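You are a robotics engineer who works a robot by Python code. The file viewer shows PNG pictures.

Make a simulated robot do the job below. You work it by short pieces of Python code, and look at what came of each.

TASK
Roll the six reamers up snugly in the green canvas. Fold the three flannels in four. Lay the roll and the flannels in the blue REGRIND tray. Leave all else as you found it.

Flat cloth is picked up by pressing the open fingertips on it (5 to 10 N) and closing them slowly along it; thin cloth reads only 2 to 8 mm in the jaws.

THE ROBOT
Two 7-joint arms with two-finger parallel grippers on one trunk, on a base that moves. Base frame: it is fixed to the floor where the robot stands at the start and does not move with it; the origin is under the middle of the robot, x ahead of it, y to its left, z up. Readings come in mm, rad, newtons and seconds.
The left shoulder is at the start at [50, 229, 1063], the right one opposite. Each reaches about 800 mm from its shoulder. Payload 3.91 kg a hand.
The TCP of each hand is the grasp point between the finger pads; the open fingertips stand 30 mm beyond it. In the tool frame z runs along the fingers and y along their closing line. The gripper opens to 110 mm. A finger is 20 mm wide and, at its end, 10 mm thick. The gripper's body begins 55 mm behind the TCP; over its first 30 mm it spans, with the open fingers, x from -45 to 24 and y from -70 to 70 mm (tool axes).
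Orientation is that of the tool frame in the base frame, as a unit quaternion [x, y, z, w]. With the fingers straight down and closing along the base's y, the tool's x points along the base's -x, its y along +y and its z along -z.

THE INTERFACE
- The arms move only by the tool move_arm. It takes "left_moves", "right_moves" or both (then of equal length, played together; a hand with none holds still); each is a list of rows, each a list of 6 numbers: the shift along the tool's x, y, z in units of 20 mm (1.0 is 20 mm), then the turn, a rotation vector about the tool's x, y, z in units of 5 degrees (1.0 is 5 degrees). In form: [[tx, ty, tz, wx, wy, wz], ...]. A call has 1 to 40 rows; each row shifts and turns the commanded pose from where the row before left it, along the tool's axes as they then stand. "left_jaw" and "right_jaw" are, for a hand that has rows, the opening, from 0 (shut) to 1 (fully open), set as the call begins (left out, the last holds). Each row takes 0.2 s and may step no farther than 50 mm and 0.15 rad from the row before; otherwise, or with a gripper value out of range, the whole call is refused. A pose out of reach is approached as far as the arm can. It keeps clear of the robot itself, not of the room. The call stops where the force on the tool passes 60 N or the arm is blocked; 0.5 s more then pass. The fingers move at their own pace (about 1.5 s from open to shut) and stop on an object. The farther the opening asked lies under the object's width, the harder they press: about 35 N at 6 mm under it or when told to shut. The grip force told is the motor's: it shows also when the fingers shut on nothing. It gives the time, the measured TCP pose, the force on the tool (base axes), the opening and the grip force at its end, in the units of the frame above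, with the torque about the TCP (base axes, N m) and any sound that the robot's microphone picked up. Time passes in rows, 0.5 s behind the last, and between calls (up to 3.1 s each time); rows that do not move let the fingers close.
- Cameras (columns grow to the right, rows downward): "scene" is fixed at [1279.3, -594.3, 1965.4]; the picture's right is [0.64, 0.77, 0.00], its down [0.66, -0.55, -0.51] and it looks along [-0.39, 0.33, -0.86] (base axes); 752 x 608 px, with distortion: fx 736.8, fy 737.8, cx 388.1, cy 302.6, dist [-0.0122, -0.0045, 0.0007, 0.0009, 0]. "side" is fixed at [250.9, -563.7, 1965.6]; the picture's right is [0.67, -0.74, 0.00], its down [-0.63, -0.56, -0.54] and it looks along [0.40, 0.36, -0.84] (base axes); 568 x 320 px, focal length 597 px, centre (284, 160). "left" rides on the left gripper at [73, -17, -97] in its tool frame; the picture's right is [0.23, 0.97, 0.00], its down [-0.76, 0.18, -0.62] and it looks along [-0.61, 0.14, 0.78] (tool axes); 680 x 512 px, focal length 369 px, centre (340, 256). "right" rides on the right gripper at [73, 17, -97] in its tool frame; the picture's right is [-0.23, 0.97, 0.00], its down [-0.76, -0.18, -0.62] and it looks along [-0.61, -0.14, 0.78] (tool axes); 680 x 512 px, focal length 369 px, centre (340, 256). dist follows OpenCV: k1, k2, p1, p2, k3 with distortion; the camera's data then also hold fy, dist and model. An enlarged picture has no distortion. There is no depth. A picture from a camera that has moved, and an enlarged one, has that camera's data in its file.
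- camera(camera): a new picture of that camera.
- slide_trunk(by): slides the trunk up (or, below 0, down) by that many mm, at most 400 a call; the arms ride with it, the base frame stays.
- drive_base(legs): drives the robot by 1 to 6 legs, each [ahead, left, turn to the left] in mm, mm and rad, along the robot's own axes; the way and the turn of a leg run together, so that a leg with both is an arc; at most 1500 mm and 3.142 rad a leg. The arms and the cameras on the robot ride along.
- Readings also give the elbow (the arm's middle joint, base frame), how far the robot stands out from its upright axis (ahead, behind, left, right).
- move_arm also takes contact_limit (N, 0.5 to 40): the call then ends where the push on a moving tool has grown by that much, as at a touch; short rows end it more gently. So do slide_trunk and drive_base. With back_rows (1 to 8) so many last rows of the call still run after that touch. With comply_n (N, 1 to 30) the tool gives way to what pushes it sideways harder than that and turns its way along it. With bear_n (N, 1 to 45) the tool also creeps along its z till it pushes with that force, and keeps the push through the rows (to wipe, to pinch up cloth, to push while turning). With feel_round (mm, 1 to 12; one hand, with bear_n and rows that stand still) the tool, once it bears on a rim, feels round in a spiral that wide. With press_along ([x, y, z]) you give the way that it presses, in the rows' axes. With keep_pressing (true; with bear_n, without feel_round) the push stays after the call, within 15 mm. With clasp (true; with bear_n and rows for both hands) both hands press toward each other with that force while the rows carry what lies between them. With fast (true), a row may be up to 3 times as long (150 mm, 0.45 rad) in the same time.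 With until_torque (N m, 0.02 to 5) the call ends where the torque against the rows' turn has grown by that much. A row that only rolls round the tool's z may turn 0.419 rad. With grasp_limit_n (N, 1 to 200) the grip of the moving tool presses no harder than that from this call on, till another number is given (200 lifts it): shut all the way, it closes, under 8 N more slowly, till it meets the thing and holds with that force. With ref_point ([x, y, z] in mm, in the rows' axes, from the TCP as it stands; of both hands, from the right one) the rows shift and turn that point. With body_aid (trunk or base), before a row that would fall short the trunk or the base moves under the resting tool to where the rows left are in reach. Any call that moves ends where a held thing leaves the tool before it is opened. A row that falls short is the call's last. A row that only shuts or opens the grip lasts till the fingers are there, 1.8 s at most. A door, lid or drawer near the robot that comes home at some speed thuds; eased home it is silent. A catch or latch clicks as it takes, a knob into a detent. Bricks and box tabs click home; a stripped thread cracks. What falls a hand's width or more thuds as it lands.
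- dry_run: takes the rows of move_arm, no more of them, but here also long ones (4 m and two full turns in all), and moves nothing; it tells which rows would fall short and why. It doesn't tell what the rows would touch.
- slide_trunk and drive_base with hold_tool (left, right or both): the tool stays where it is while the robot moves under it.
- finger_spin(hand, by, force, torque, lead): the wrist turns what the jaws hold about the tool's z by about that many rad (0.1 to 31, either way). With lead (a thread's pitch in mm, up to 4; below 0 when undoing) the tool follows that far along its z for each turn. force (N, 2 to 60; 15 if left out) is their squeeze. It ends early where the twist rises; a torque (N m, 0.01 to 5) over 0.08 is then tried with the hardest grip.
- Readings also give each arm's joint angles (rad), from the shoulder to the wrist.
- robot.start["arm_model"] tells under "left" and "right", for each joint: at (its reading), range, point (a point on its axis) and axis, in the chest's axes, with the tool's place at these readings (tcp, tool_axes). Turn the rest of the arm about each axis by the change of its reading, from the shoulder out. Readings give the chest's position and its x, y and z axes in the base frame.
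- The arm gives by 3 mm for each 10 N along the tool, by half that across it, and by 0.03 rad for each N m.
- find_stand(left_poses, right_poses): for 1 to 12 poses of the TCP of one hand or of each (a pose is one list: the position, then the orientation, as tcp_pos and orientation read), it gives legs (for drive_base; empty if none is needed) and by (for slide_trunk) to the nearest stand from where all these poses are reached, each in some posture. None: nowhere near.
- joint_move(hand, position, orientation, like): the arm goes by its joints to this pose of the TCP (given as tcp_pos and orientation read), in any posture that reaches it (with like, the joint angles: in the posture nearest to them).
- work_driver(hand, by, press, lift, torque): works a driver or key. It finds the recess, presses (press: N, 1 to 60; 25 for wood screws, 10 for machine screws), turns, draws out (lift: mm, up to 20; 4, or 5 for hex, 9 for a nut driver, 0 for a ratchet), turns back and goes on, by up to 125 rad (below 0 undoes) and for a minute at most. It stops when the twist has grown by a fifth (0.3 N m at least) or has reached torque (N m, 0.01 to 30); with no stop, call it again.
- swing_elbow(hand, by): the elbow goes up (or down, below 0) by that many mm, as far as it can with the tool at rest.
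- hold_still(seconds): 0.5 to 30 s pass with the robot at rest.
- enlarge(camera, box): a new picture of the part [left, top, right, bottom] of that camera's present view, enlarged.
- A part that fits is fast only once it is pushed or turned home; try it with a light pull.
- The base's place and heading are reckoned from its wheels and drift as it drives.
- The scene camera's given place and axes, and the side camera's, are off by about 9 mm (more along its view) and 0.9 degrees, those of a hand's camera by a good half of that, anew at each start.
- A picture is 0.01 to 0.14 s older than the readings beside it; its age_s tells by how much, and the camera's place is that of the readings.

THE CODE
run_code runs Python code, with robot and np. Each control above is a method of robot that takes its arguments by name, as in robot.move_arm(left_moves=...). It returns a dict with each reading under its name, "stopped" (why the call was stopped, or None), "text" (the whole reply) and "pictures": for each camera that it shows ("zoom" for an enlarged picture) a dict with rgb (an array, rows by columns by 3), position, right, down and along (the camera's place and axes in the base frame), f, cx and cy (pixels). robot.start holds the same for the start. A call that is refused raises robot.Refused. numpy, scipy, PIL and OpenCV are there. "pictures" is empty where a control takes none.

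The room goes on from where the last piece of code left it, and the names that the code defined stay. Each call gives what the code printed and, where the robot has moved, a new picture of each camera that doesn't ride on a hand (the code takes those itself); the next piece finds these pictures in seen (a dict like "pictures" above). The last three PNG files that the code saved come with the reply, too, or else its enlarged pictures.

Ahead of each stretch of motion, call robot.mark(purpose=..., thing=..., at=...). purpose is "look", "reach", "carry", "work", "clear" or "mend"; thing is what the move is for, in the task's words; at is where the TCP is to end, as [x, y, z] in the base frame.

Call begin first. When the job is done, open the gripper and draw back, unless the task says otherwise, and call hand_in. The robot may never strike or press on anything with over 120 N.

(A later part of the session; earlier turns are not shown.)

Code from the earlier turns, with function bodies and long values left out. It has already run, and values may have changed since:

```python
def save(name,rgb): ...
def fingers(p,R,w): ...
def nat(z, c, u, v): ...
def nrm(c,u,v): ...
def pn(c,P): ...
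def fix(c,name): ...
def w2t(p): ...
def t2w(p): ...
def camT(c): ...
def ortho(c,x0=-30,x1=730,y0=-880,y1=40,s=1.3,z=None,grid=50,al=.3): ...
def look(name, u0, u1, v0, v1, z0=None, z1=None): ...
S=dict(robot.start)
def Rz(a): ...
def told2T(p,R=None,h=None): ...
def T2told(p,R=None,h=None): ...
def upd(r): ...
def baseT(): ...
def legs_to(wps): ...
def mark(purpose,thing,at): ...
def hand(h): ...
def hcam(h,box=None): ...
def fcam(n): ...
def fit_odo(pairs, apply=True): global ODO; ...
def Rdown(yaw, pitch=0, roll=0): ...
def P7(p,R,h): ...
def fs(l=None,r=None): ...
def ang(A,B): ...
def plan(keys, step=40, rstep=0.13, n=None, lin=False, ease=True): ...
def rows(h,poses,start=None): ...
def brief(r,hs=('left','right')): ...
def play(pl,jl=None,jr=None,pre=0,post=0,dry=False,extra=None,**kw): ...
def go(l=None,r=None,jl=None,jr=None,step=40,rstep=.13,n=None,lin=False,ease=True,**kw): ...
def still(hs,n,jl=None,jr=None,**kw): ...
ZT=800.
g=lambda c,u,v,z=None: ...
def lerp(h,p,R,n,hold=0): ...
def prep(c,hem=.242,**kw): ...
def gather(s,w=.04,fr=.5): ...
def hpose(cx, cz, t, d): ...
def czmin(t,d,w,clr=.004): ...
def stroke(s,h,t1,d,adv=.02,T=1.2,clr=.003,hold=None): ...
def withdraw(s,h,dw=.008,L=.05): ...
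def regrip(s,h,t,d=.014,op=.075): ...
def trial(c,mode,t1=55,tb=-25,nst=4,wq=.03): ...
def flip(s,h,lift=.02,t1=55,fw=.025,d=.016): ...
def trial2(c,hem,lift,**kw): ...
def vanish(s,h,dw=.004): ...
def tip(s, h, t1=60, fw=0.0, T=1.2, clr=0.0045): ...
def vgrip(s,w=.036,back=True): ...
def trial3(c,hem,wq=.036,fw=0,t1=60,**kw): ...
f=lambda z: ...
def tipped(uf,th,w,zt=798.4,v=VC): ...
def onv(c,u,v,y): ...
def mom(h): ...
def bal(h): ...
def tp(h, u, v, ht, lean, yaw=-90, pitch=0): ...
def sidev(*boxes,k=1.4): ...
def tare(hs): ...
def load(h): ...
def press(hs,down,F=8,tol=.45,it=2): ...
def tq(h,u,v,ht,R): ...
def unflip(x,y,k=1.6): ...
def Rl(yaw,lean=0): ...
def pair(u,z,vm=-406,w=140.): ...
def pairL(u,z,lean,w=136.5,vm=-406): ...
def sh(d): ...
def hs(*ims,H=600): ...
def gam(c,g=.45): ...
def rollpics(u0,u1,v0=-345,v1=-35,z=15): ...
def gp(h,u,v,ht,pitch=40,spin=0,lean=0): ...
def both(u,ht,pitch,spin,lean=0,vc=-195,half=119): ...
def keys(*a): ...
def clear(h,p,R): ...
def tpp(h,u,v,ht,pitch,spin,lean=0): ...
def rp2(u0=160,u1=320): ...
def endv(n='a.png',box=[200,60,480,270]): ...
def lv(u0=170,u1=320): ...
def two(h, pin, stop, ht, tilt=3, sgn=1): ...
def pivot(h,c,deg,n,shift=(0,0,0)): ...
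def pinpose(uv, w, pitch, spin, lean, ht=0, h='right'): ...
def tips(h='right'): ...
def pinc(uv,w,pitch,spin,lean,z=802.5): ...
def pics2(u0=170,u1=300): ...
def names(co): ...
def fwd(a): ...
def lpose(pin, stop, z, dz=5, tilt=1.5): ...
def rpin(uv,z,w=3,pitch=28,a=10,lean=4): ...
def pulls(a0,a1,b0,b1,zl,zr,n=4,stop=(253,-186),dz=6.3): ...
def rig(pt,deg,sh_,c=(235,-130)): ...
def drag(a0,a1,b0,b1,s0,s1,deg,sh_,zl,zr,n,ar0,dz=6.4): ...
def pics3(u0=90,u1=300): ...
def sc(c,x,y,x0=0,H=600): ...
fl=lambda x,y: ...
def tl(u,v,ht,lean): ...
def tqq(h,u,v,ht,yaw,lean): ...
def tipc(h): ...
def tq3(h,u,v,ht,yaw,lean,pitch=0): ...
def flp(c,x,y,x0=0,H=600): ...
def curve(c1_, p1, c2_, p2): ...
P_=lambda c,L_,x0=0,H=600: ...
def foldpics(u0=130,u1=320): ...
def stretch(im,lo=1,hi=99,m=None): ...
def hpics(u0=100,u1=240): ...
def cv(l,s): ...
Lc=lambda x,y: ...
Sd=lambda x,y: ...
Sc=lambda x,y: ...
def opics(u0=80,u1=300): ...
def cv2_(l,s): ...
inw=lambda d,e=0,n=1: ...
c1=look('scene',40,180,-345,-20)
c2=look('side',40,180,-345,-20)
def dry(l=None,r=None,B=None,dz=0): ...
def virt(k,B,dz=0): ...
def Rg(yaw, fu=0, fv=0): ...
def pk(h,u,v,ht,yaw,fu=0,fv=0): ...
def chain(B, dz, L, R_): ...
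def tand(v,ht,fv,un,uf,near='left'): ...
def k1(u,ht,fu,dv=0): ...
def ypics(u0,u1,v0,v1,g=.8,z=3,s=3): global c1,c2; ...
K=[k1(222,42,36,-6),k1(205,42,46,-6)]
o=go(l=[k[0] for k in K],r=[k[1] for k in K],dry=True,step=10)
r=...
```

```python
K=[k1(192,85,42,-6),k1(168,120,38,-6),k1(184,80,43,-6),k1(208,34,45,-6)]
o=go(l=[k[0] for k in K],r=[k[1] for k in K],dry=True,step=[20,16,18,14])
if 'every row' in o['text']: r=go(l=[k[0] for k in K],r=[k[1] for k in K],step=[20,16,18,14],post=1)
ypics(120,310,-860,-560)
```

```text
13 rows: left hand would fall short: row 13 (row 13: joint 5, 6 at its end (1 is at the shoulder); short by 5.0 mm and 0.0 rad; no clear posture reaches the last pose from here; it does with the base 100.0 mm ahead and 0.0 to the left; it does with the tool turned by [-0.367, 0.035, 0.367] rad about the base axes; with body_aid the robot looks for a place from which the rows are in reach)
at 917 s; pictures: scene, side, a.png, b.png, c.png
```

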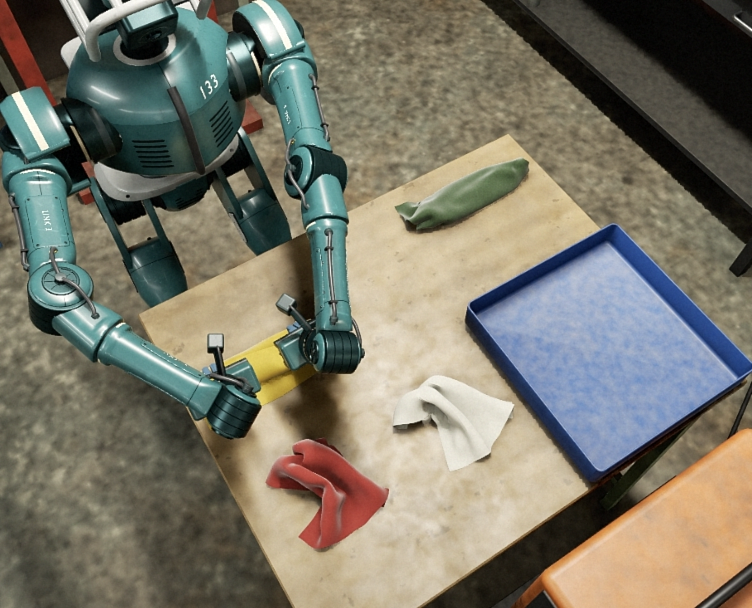

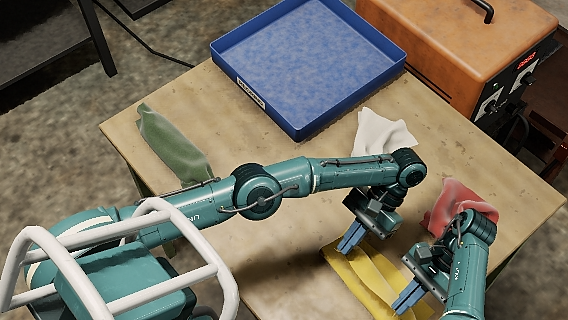

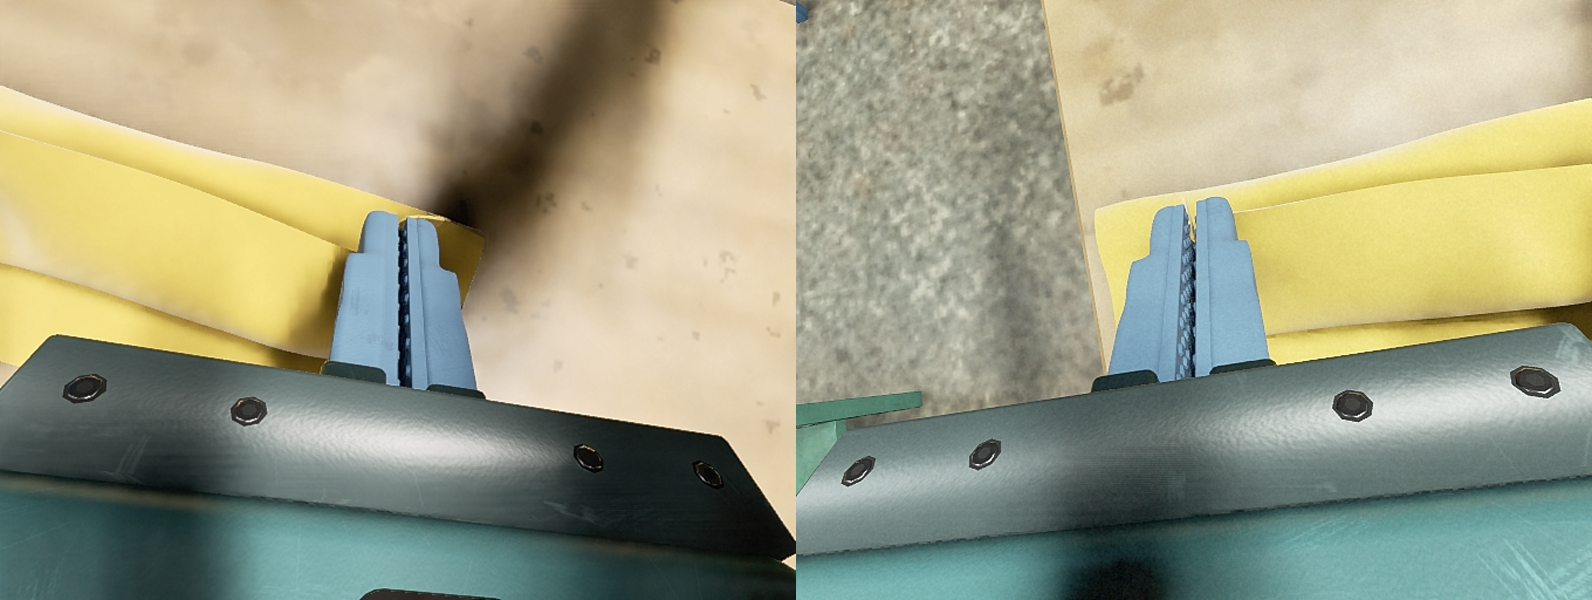

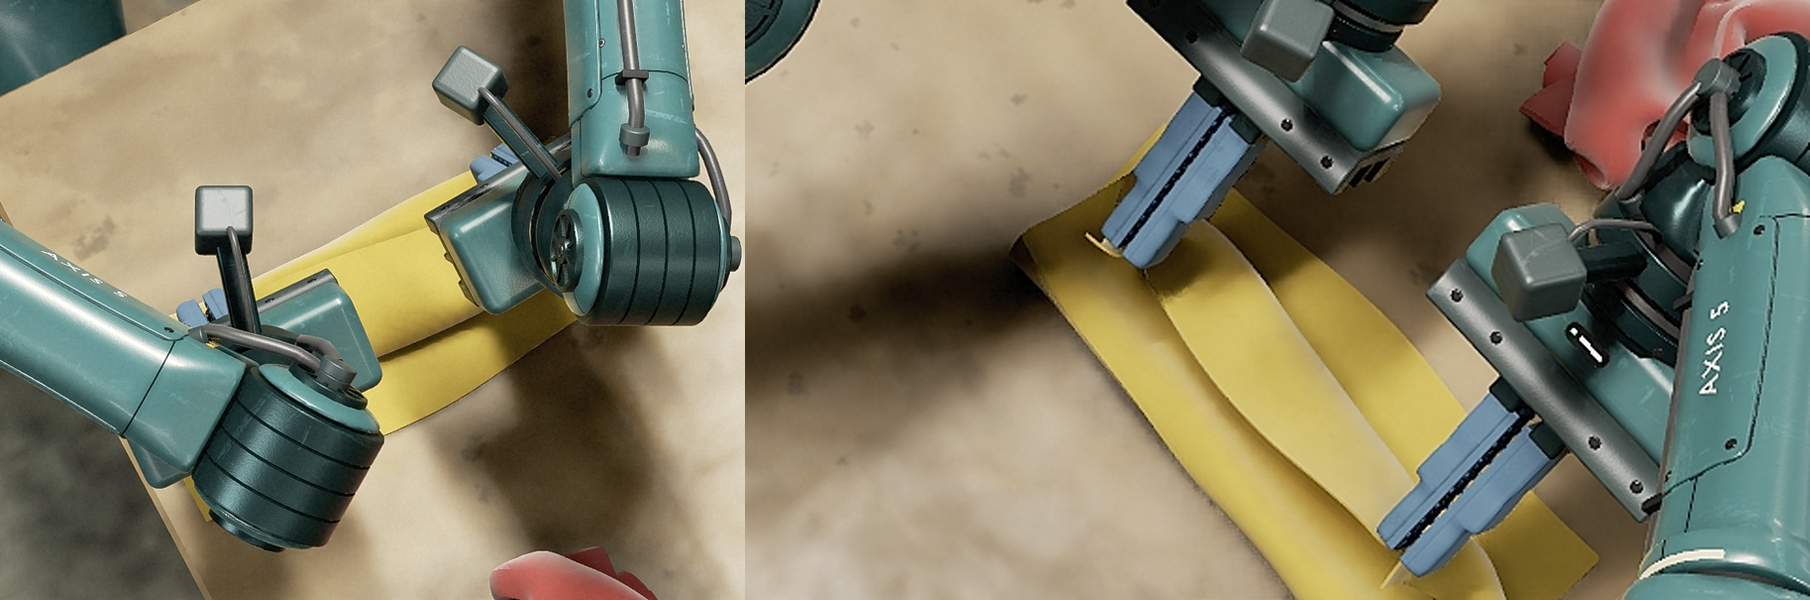

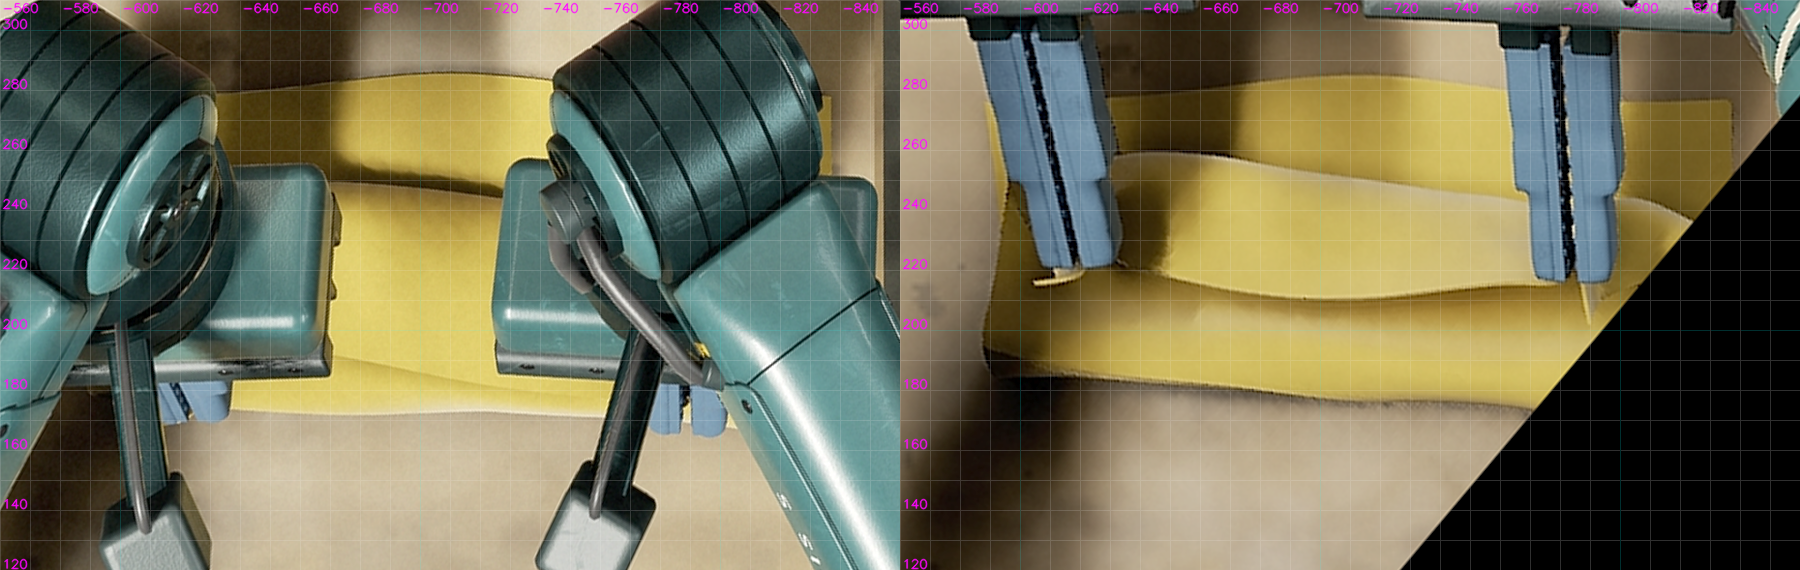

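```python
K=[k1(192,85,40,-6),k1(168,120,36,-6),k1(184,80,40,-6),k1(207,35,42,-6)]
o=go(l=[k[0] for k in K],r=[k[1] for k in K],dry=True,step=[20,16,18,14])
if 'every row' in o['text']:
    r=go(l=[k[0] for k in K],r=[k[1] for k in K],step=[20,16,18,14],post=1)
    ypics(120,310,-860,-560)
```

```text
13 rows: every row is in reach
left [ 228.8 -629.   861.4] z [-0.67, -0.03, -0.75] F [0.1 0.4 0.8] w 1.5 g 34.0
right [ 224.  -793.   865.5] z [-0.67, 0.03, -0.74] F [-0.6 -0.3  0.1] w 2.4 g 14.8
t 919.7 ["left joints allow a turn about the tool's z of: [3.665, -2.443]", "right joints allow a turn about the tool's z of: [5.585, -0.524]", 'stops so far: 1']
at 920 s; pictures: scene, side, a.png, b.png, c.png
```

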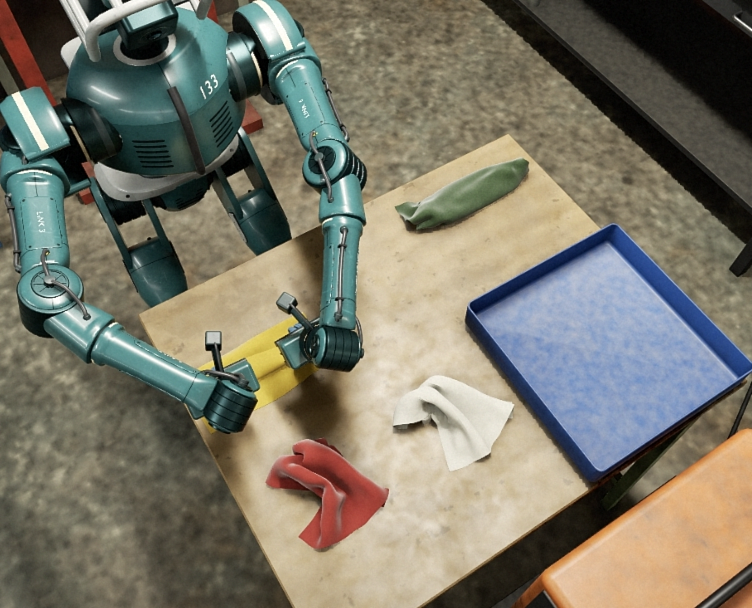

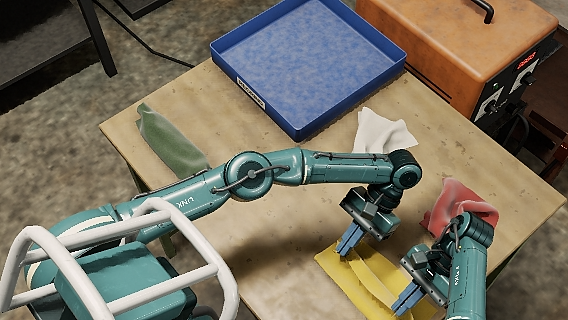

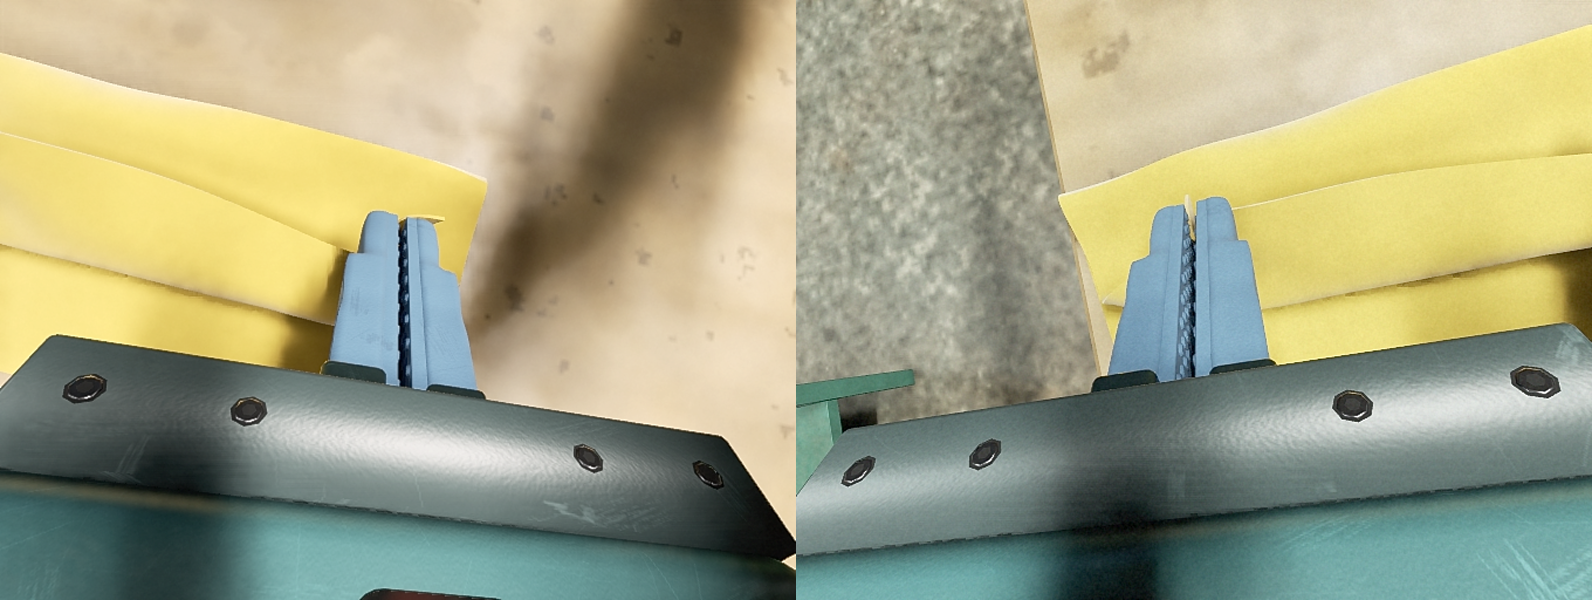

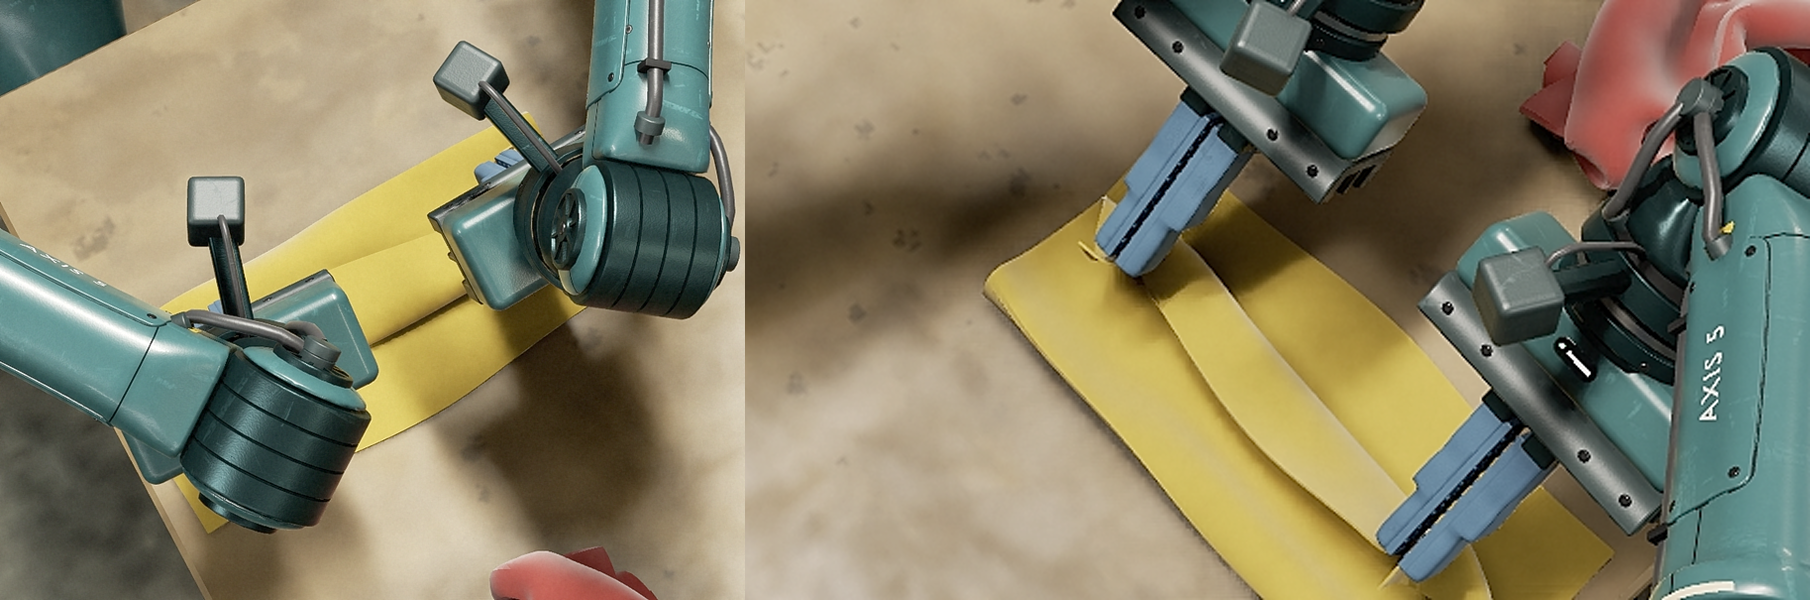

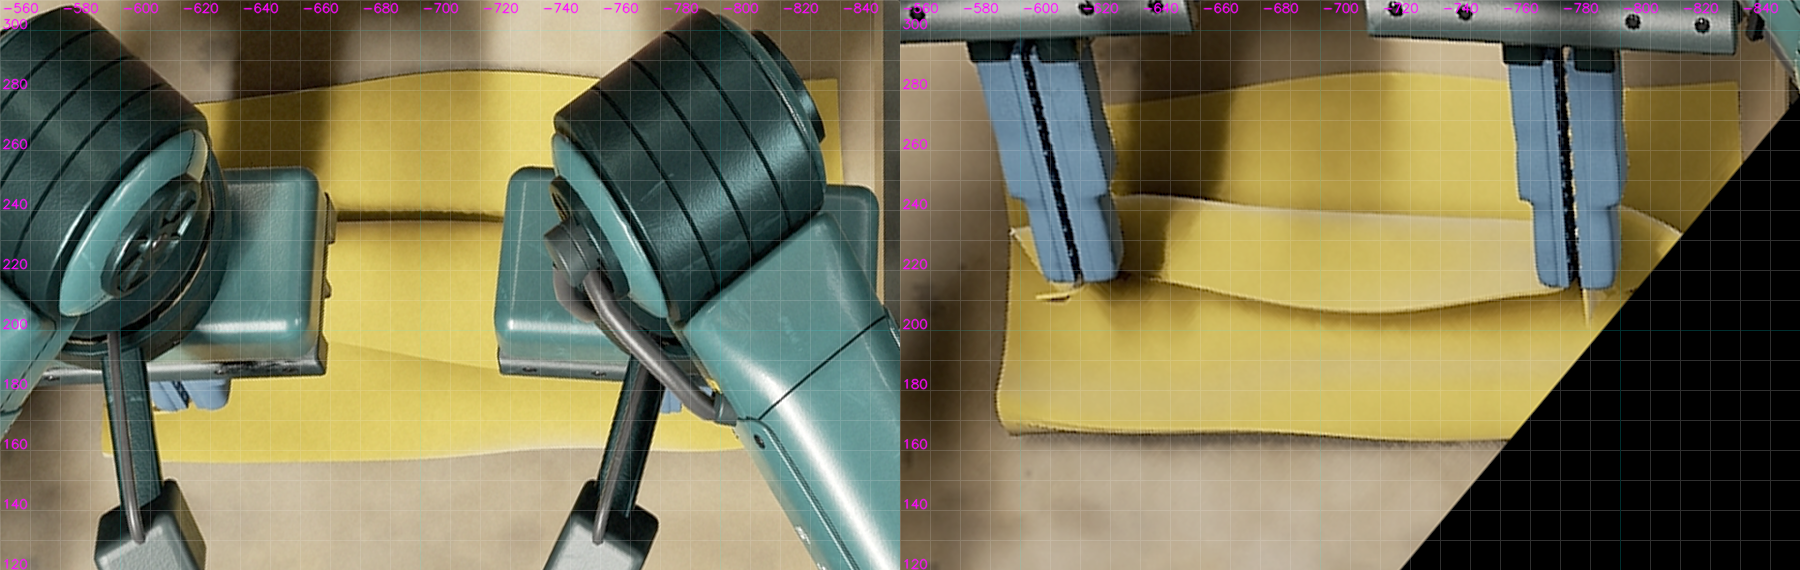

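```python
F0={h:np.array(S[h+'_wrist_force']) for h in('left','right')}
pL,RL=hand('left');pr,Rr=hand('right')
r=go(l=[(pL+[0,4,1],RL)],r=[(pr+[1,-4,1],Rr)],n=2,post=1)
for h in F0: print(h,tipc(h),np.array(S[h+'_wrist_force'])-F0[h])
ypics(120,310,-860,-560)
```

```text
left [ 229.7 -625.2  862.6] z [-0.67, -0.03, -0.74] F [0.3 0.3 0.6] w 1.5 g 34.3
right [ 225.2 -797.3  866.3] z [-0.67, 0.03, -0.74] F [-0.1 -0.5 -0.1] w 2.4 g 14.2
t 920.5 ["left joints allow a turn about the tool's z of: [3.665, -2.443]", "right joints allow a turn about the tool's z of: [5.585, -0.524]", 'stops so far: 1']
left [ 209.6 -626.2   41.7] [ 0.2 -0.1 -0.2]
right [ 205.1 -796.3   41.5] [ 0.4 -0.3 -0.2]
at 921 s; pictures: scene, side, a.png, b.png, c.png
```

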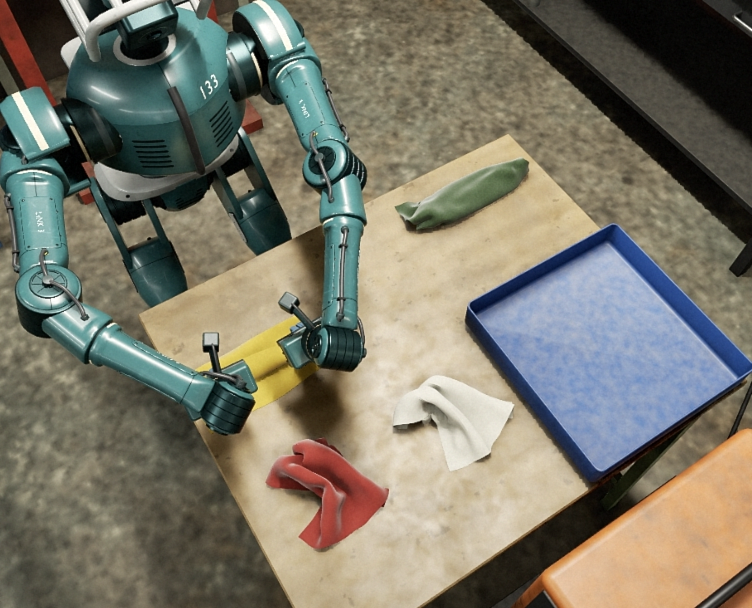

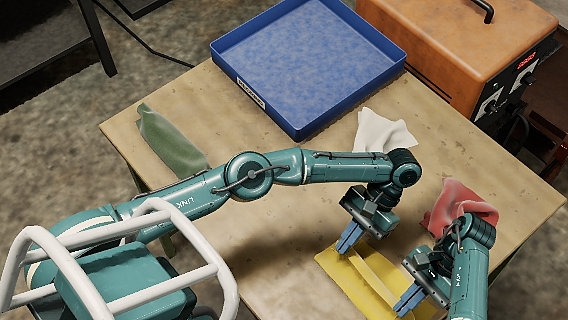

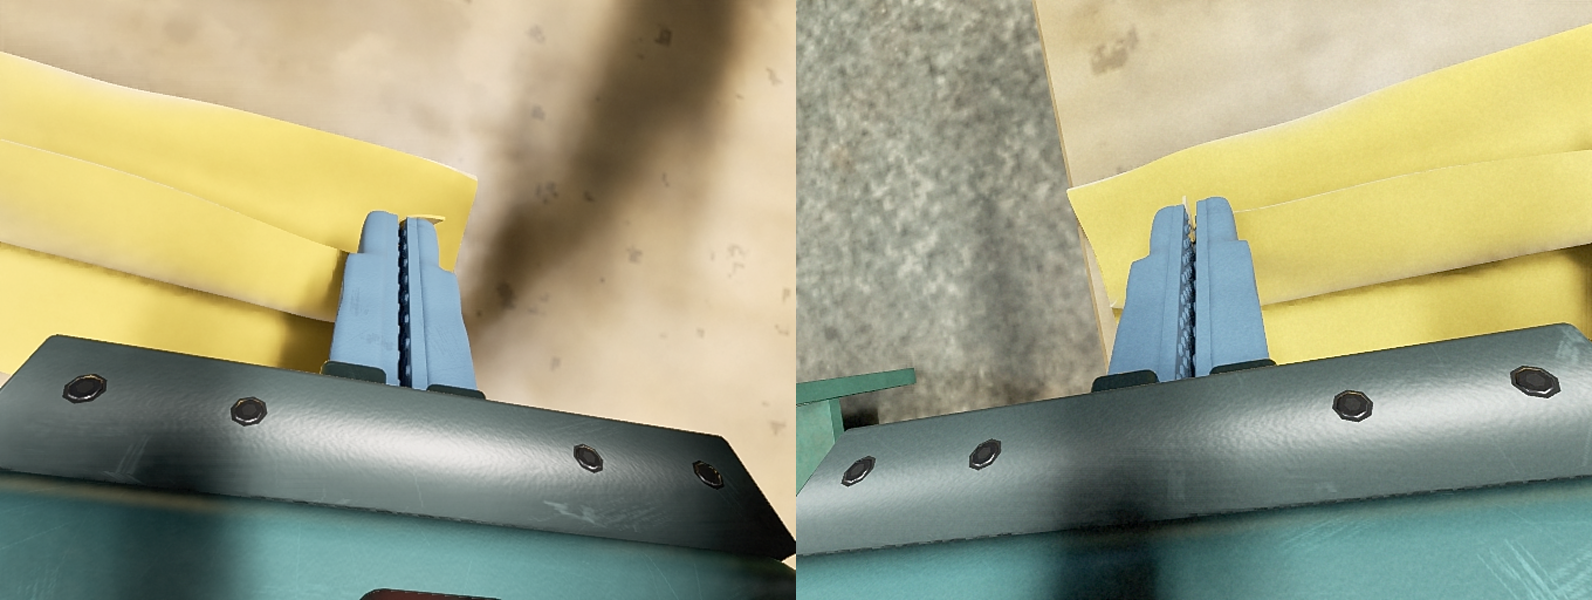

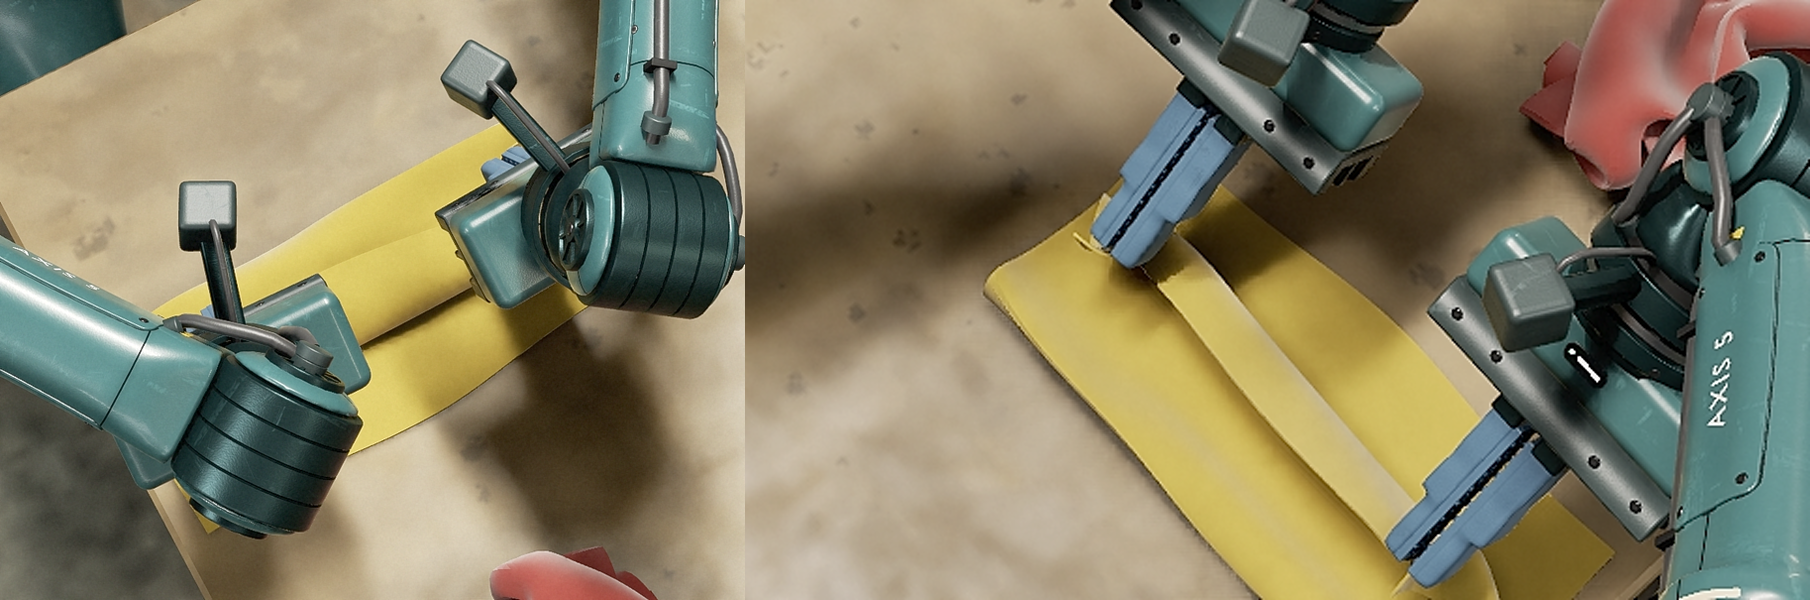

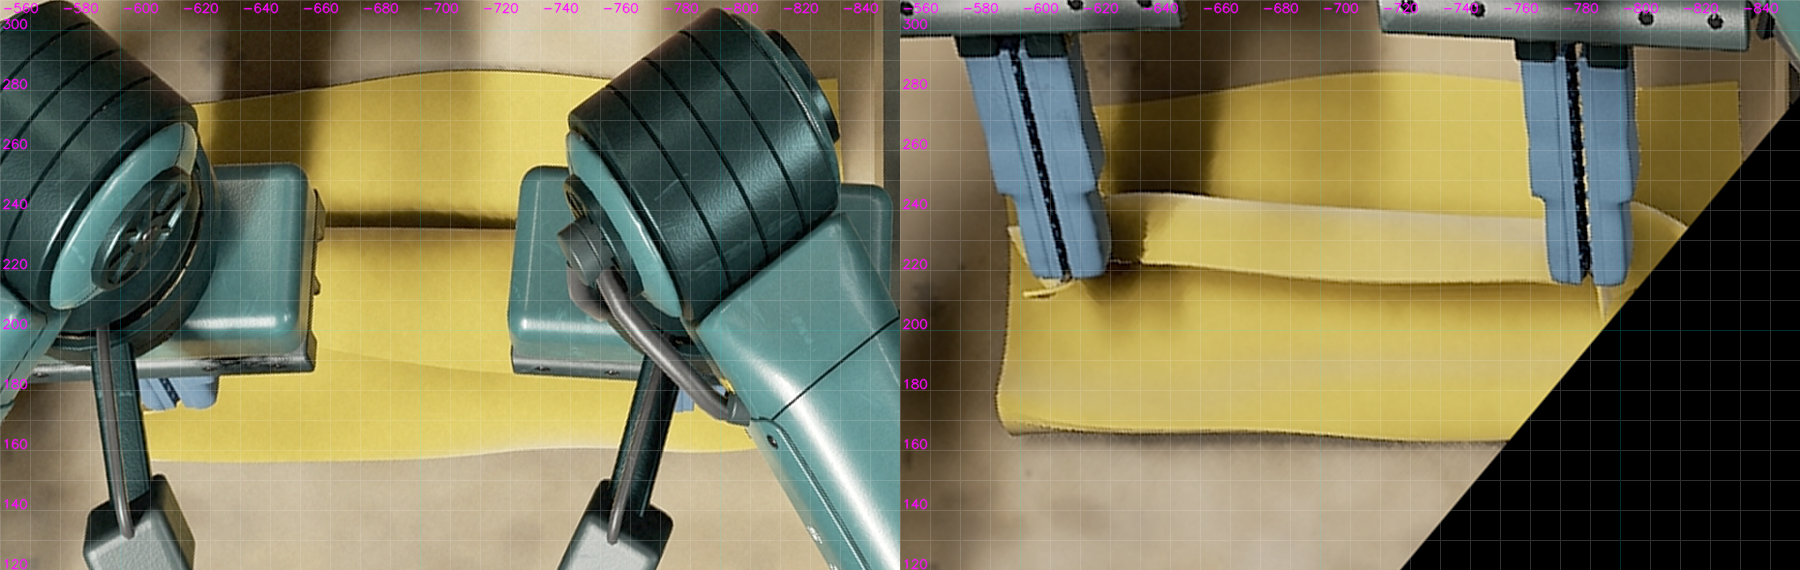

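```python
mark('clear','yellow flannel',(230,-626,ZT+65))
r=still(['left','right'],3,jl=30,jr=30)
ypics(120,310,-860,-560)
```

```text
left [ 229.7 -625.2  862.6] z [-0.67, -0.03, -0.74] F [0.2 0.5 0.6] w 30.6 g 0.1
right [ 225.1 -797.4  866.3] z [-0.67, 0.03, -0.74] F [-0.2 -0.4  0. ] w 30.6 g 0.0
t 921.7 ["left joints allow a turn about the tool's z of: [3.665, -2.443]", "right joints allow a turn about the tool's z of: [5.585, -0.524]", 'stops so far: 1']
at 922 s; pictures: scene, side, a.png, b.png, c.png
```

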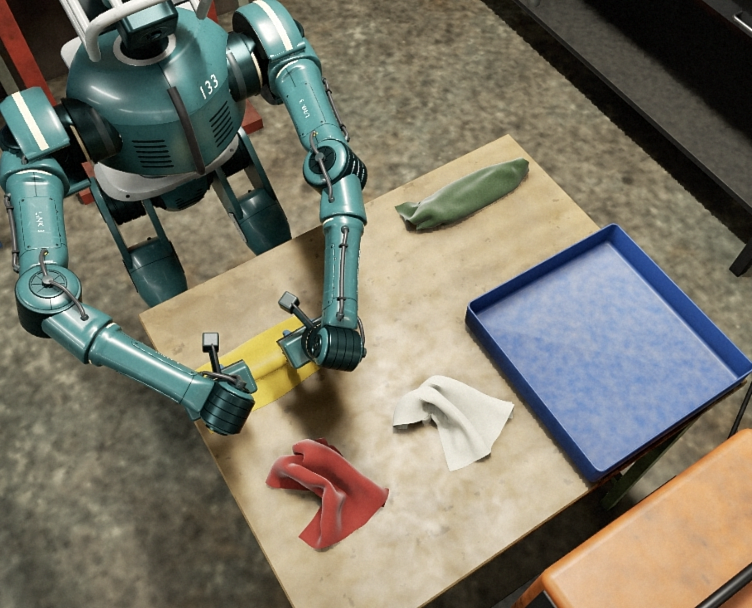

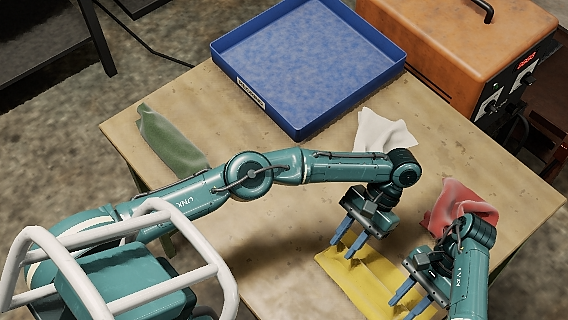

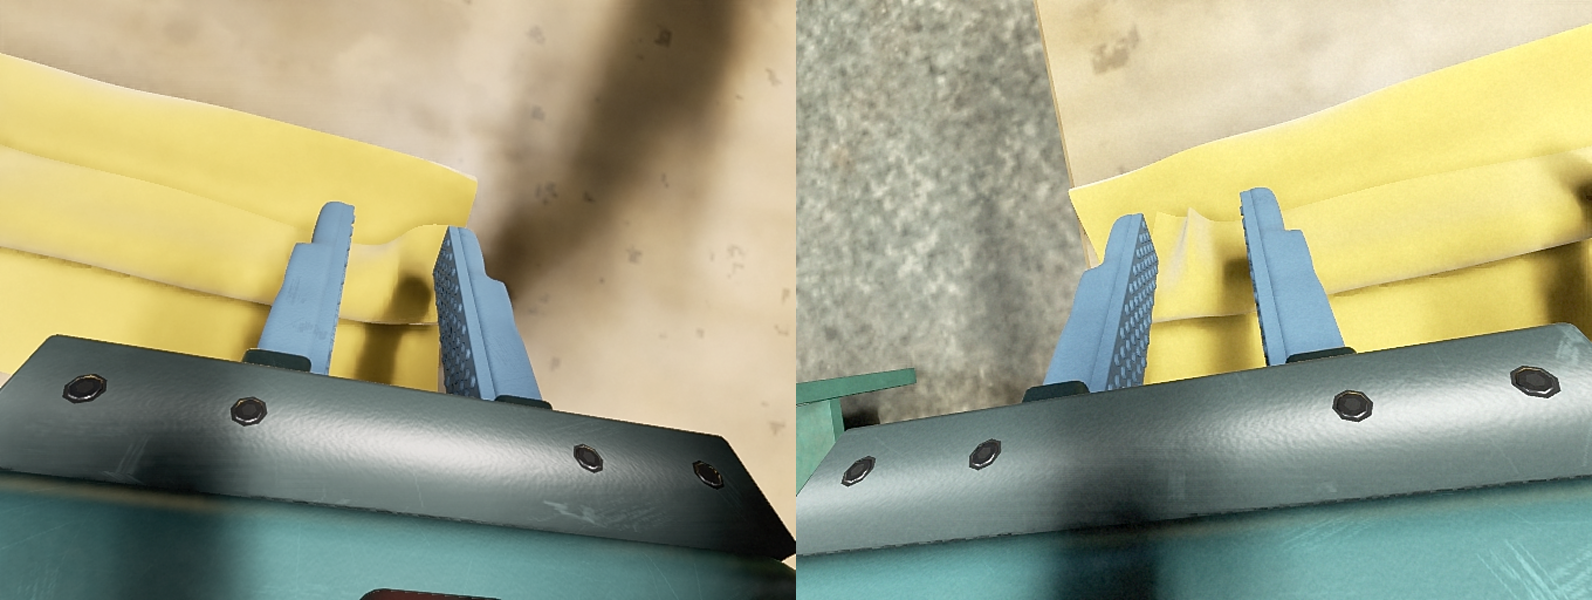

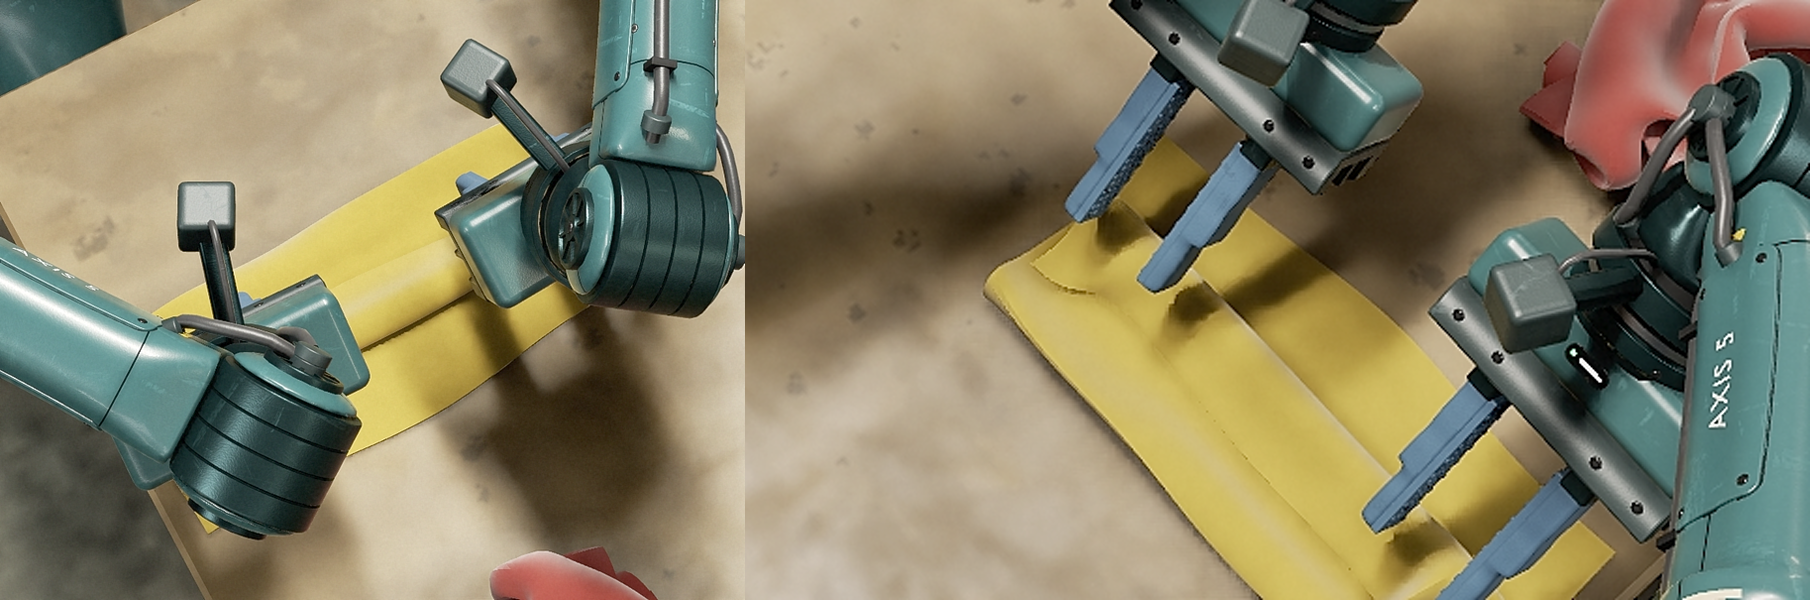

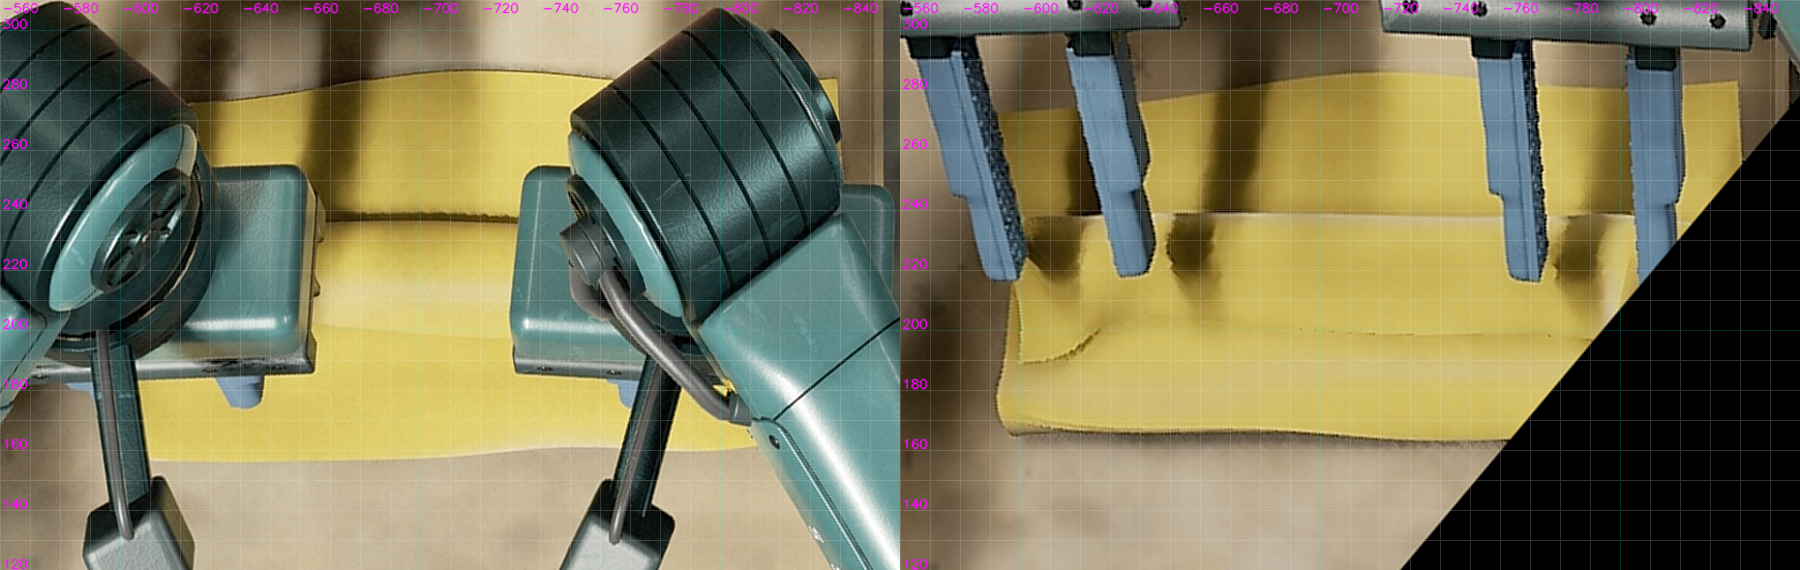

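```python
print(baseT(), tipc('left'), tipc('right'))
```

```text
[-255.4 -641.2   -0. ] [ 209.6 -626.2   41.7] [ 205.1 -796.4   41.5]
at 922 s; pictures: none, as the robot has not moved
```

```python
ypics(130,320,-870,-560)
```

```text
at 922 s; pictures: a.png, b.png, c.png
```

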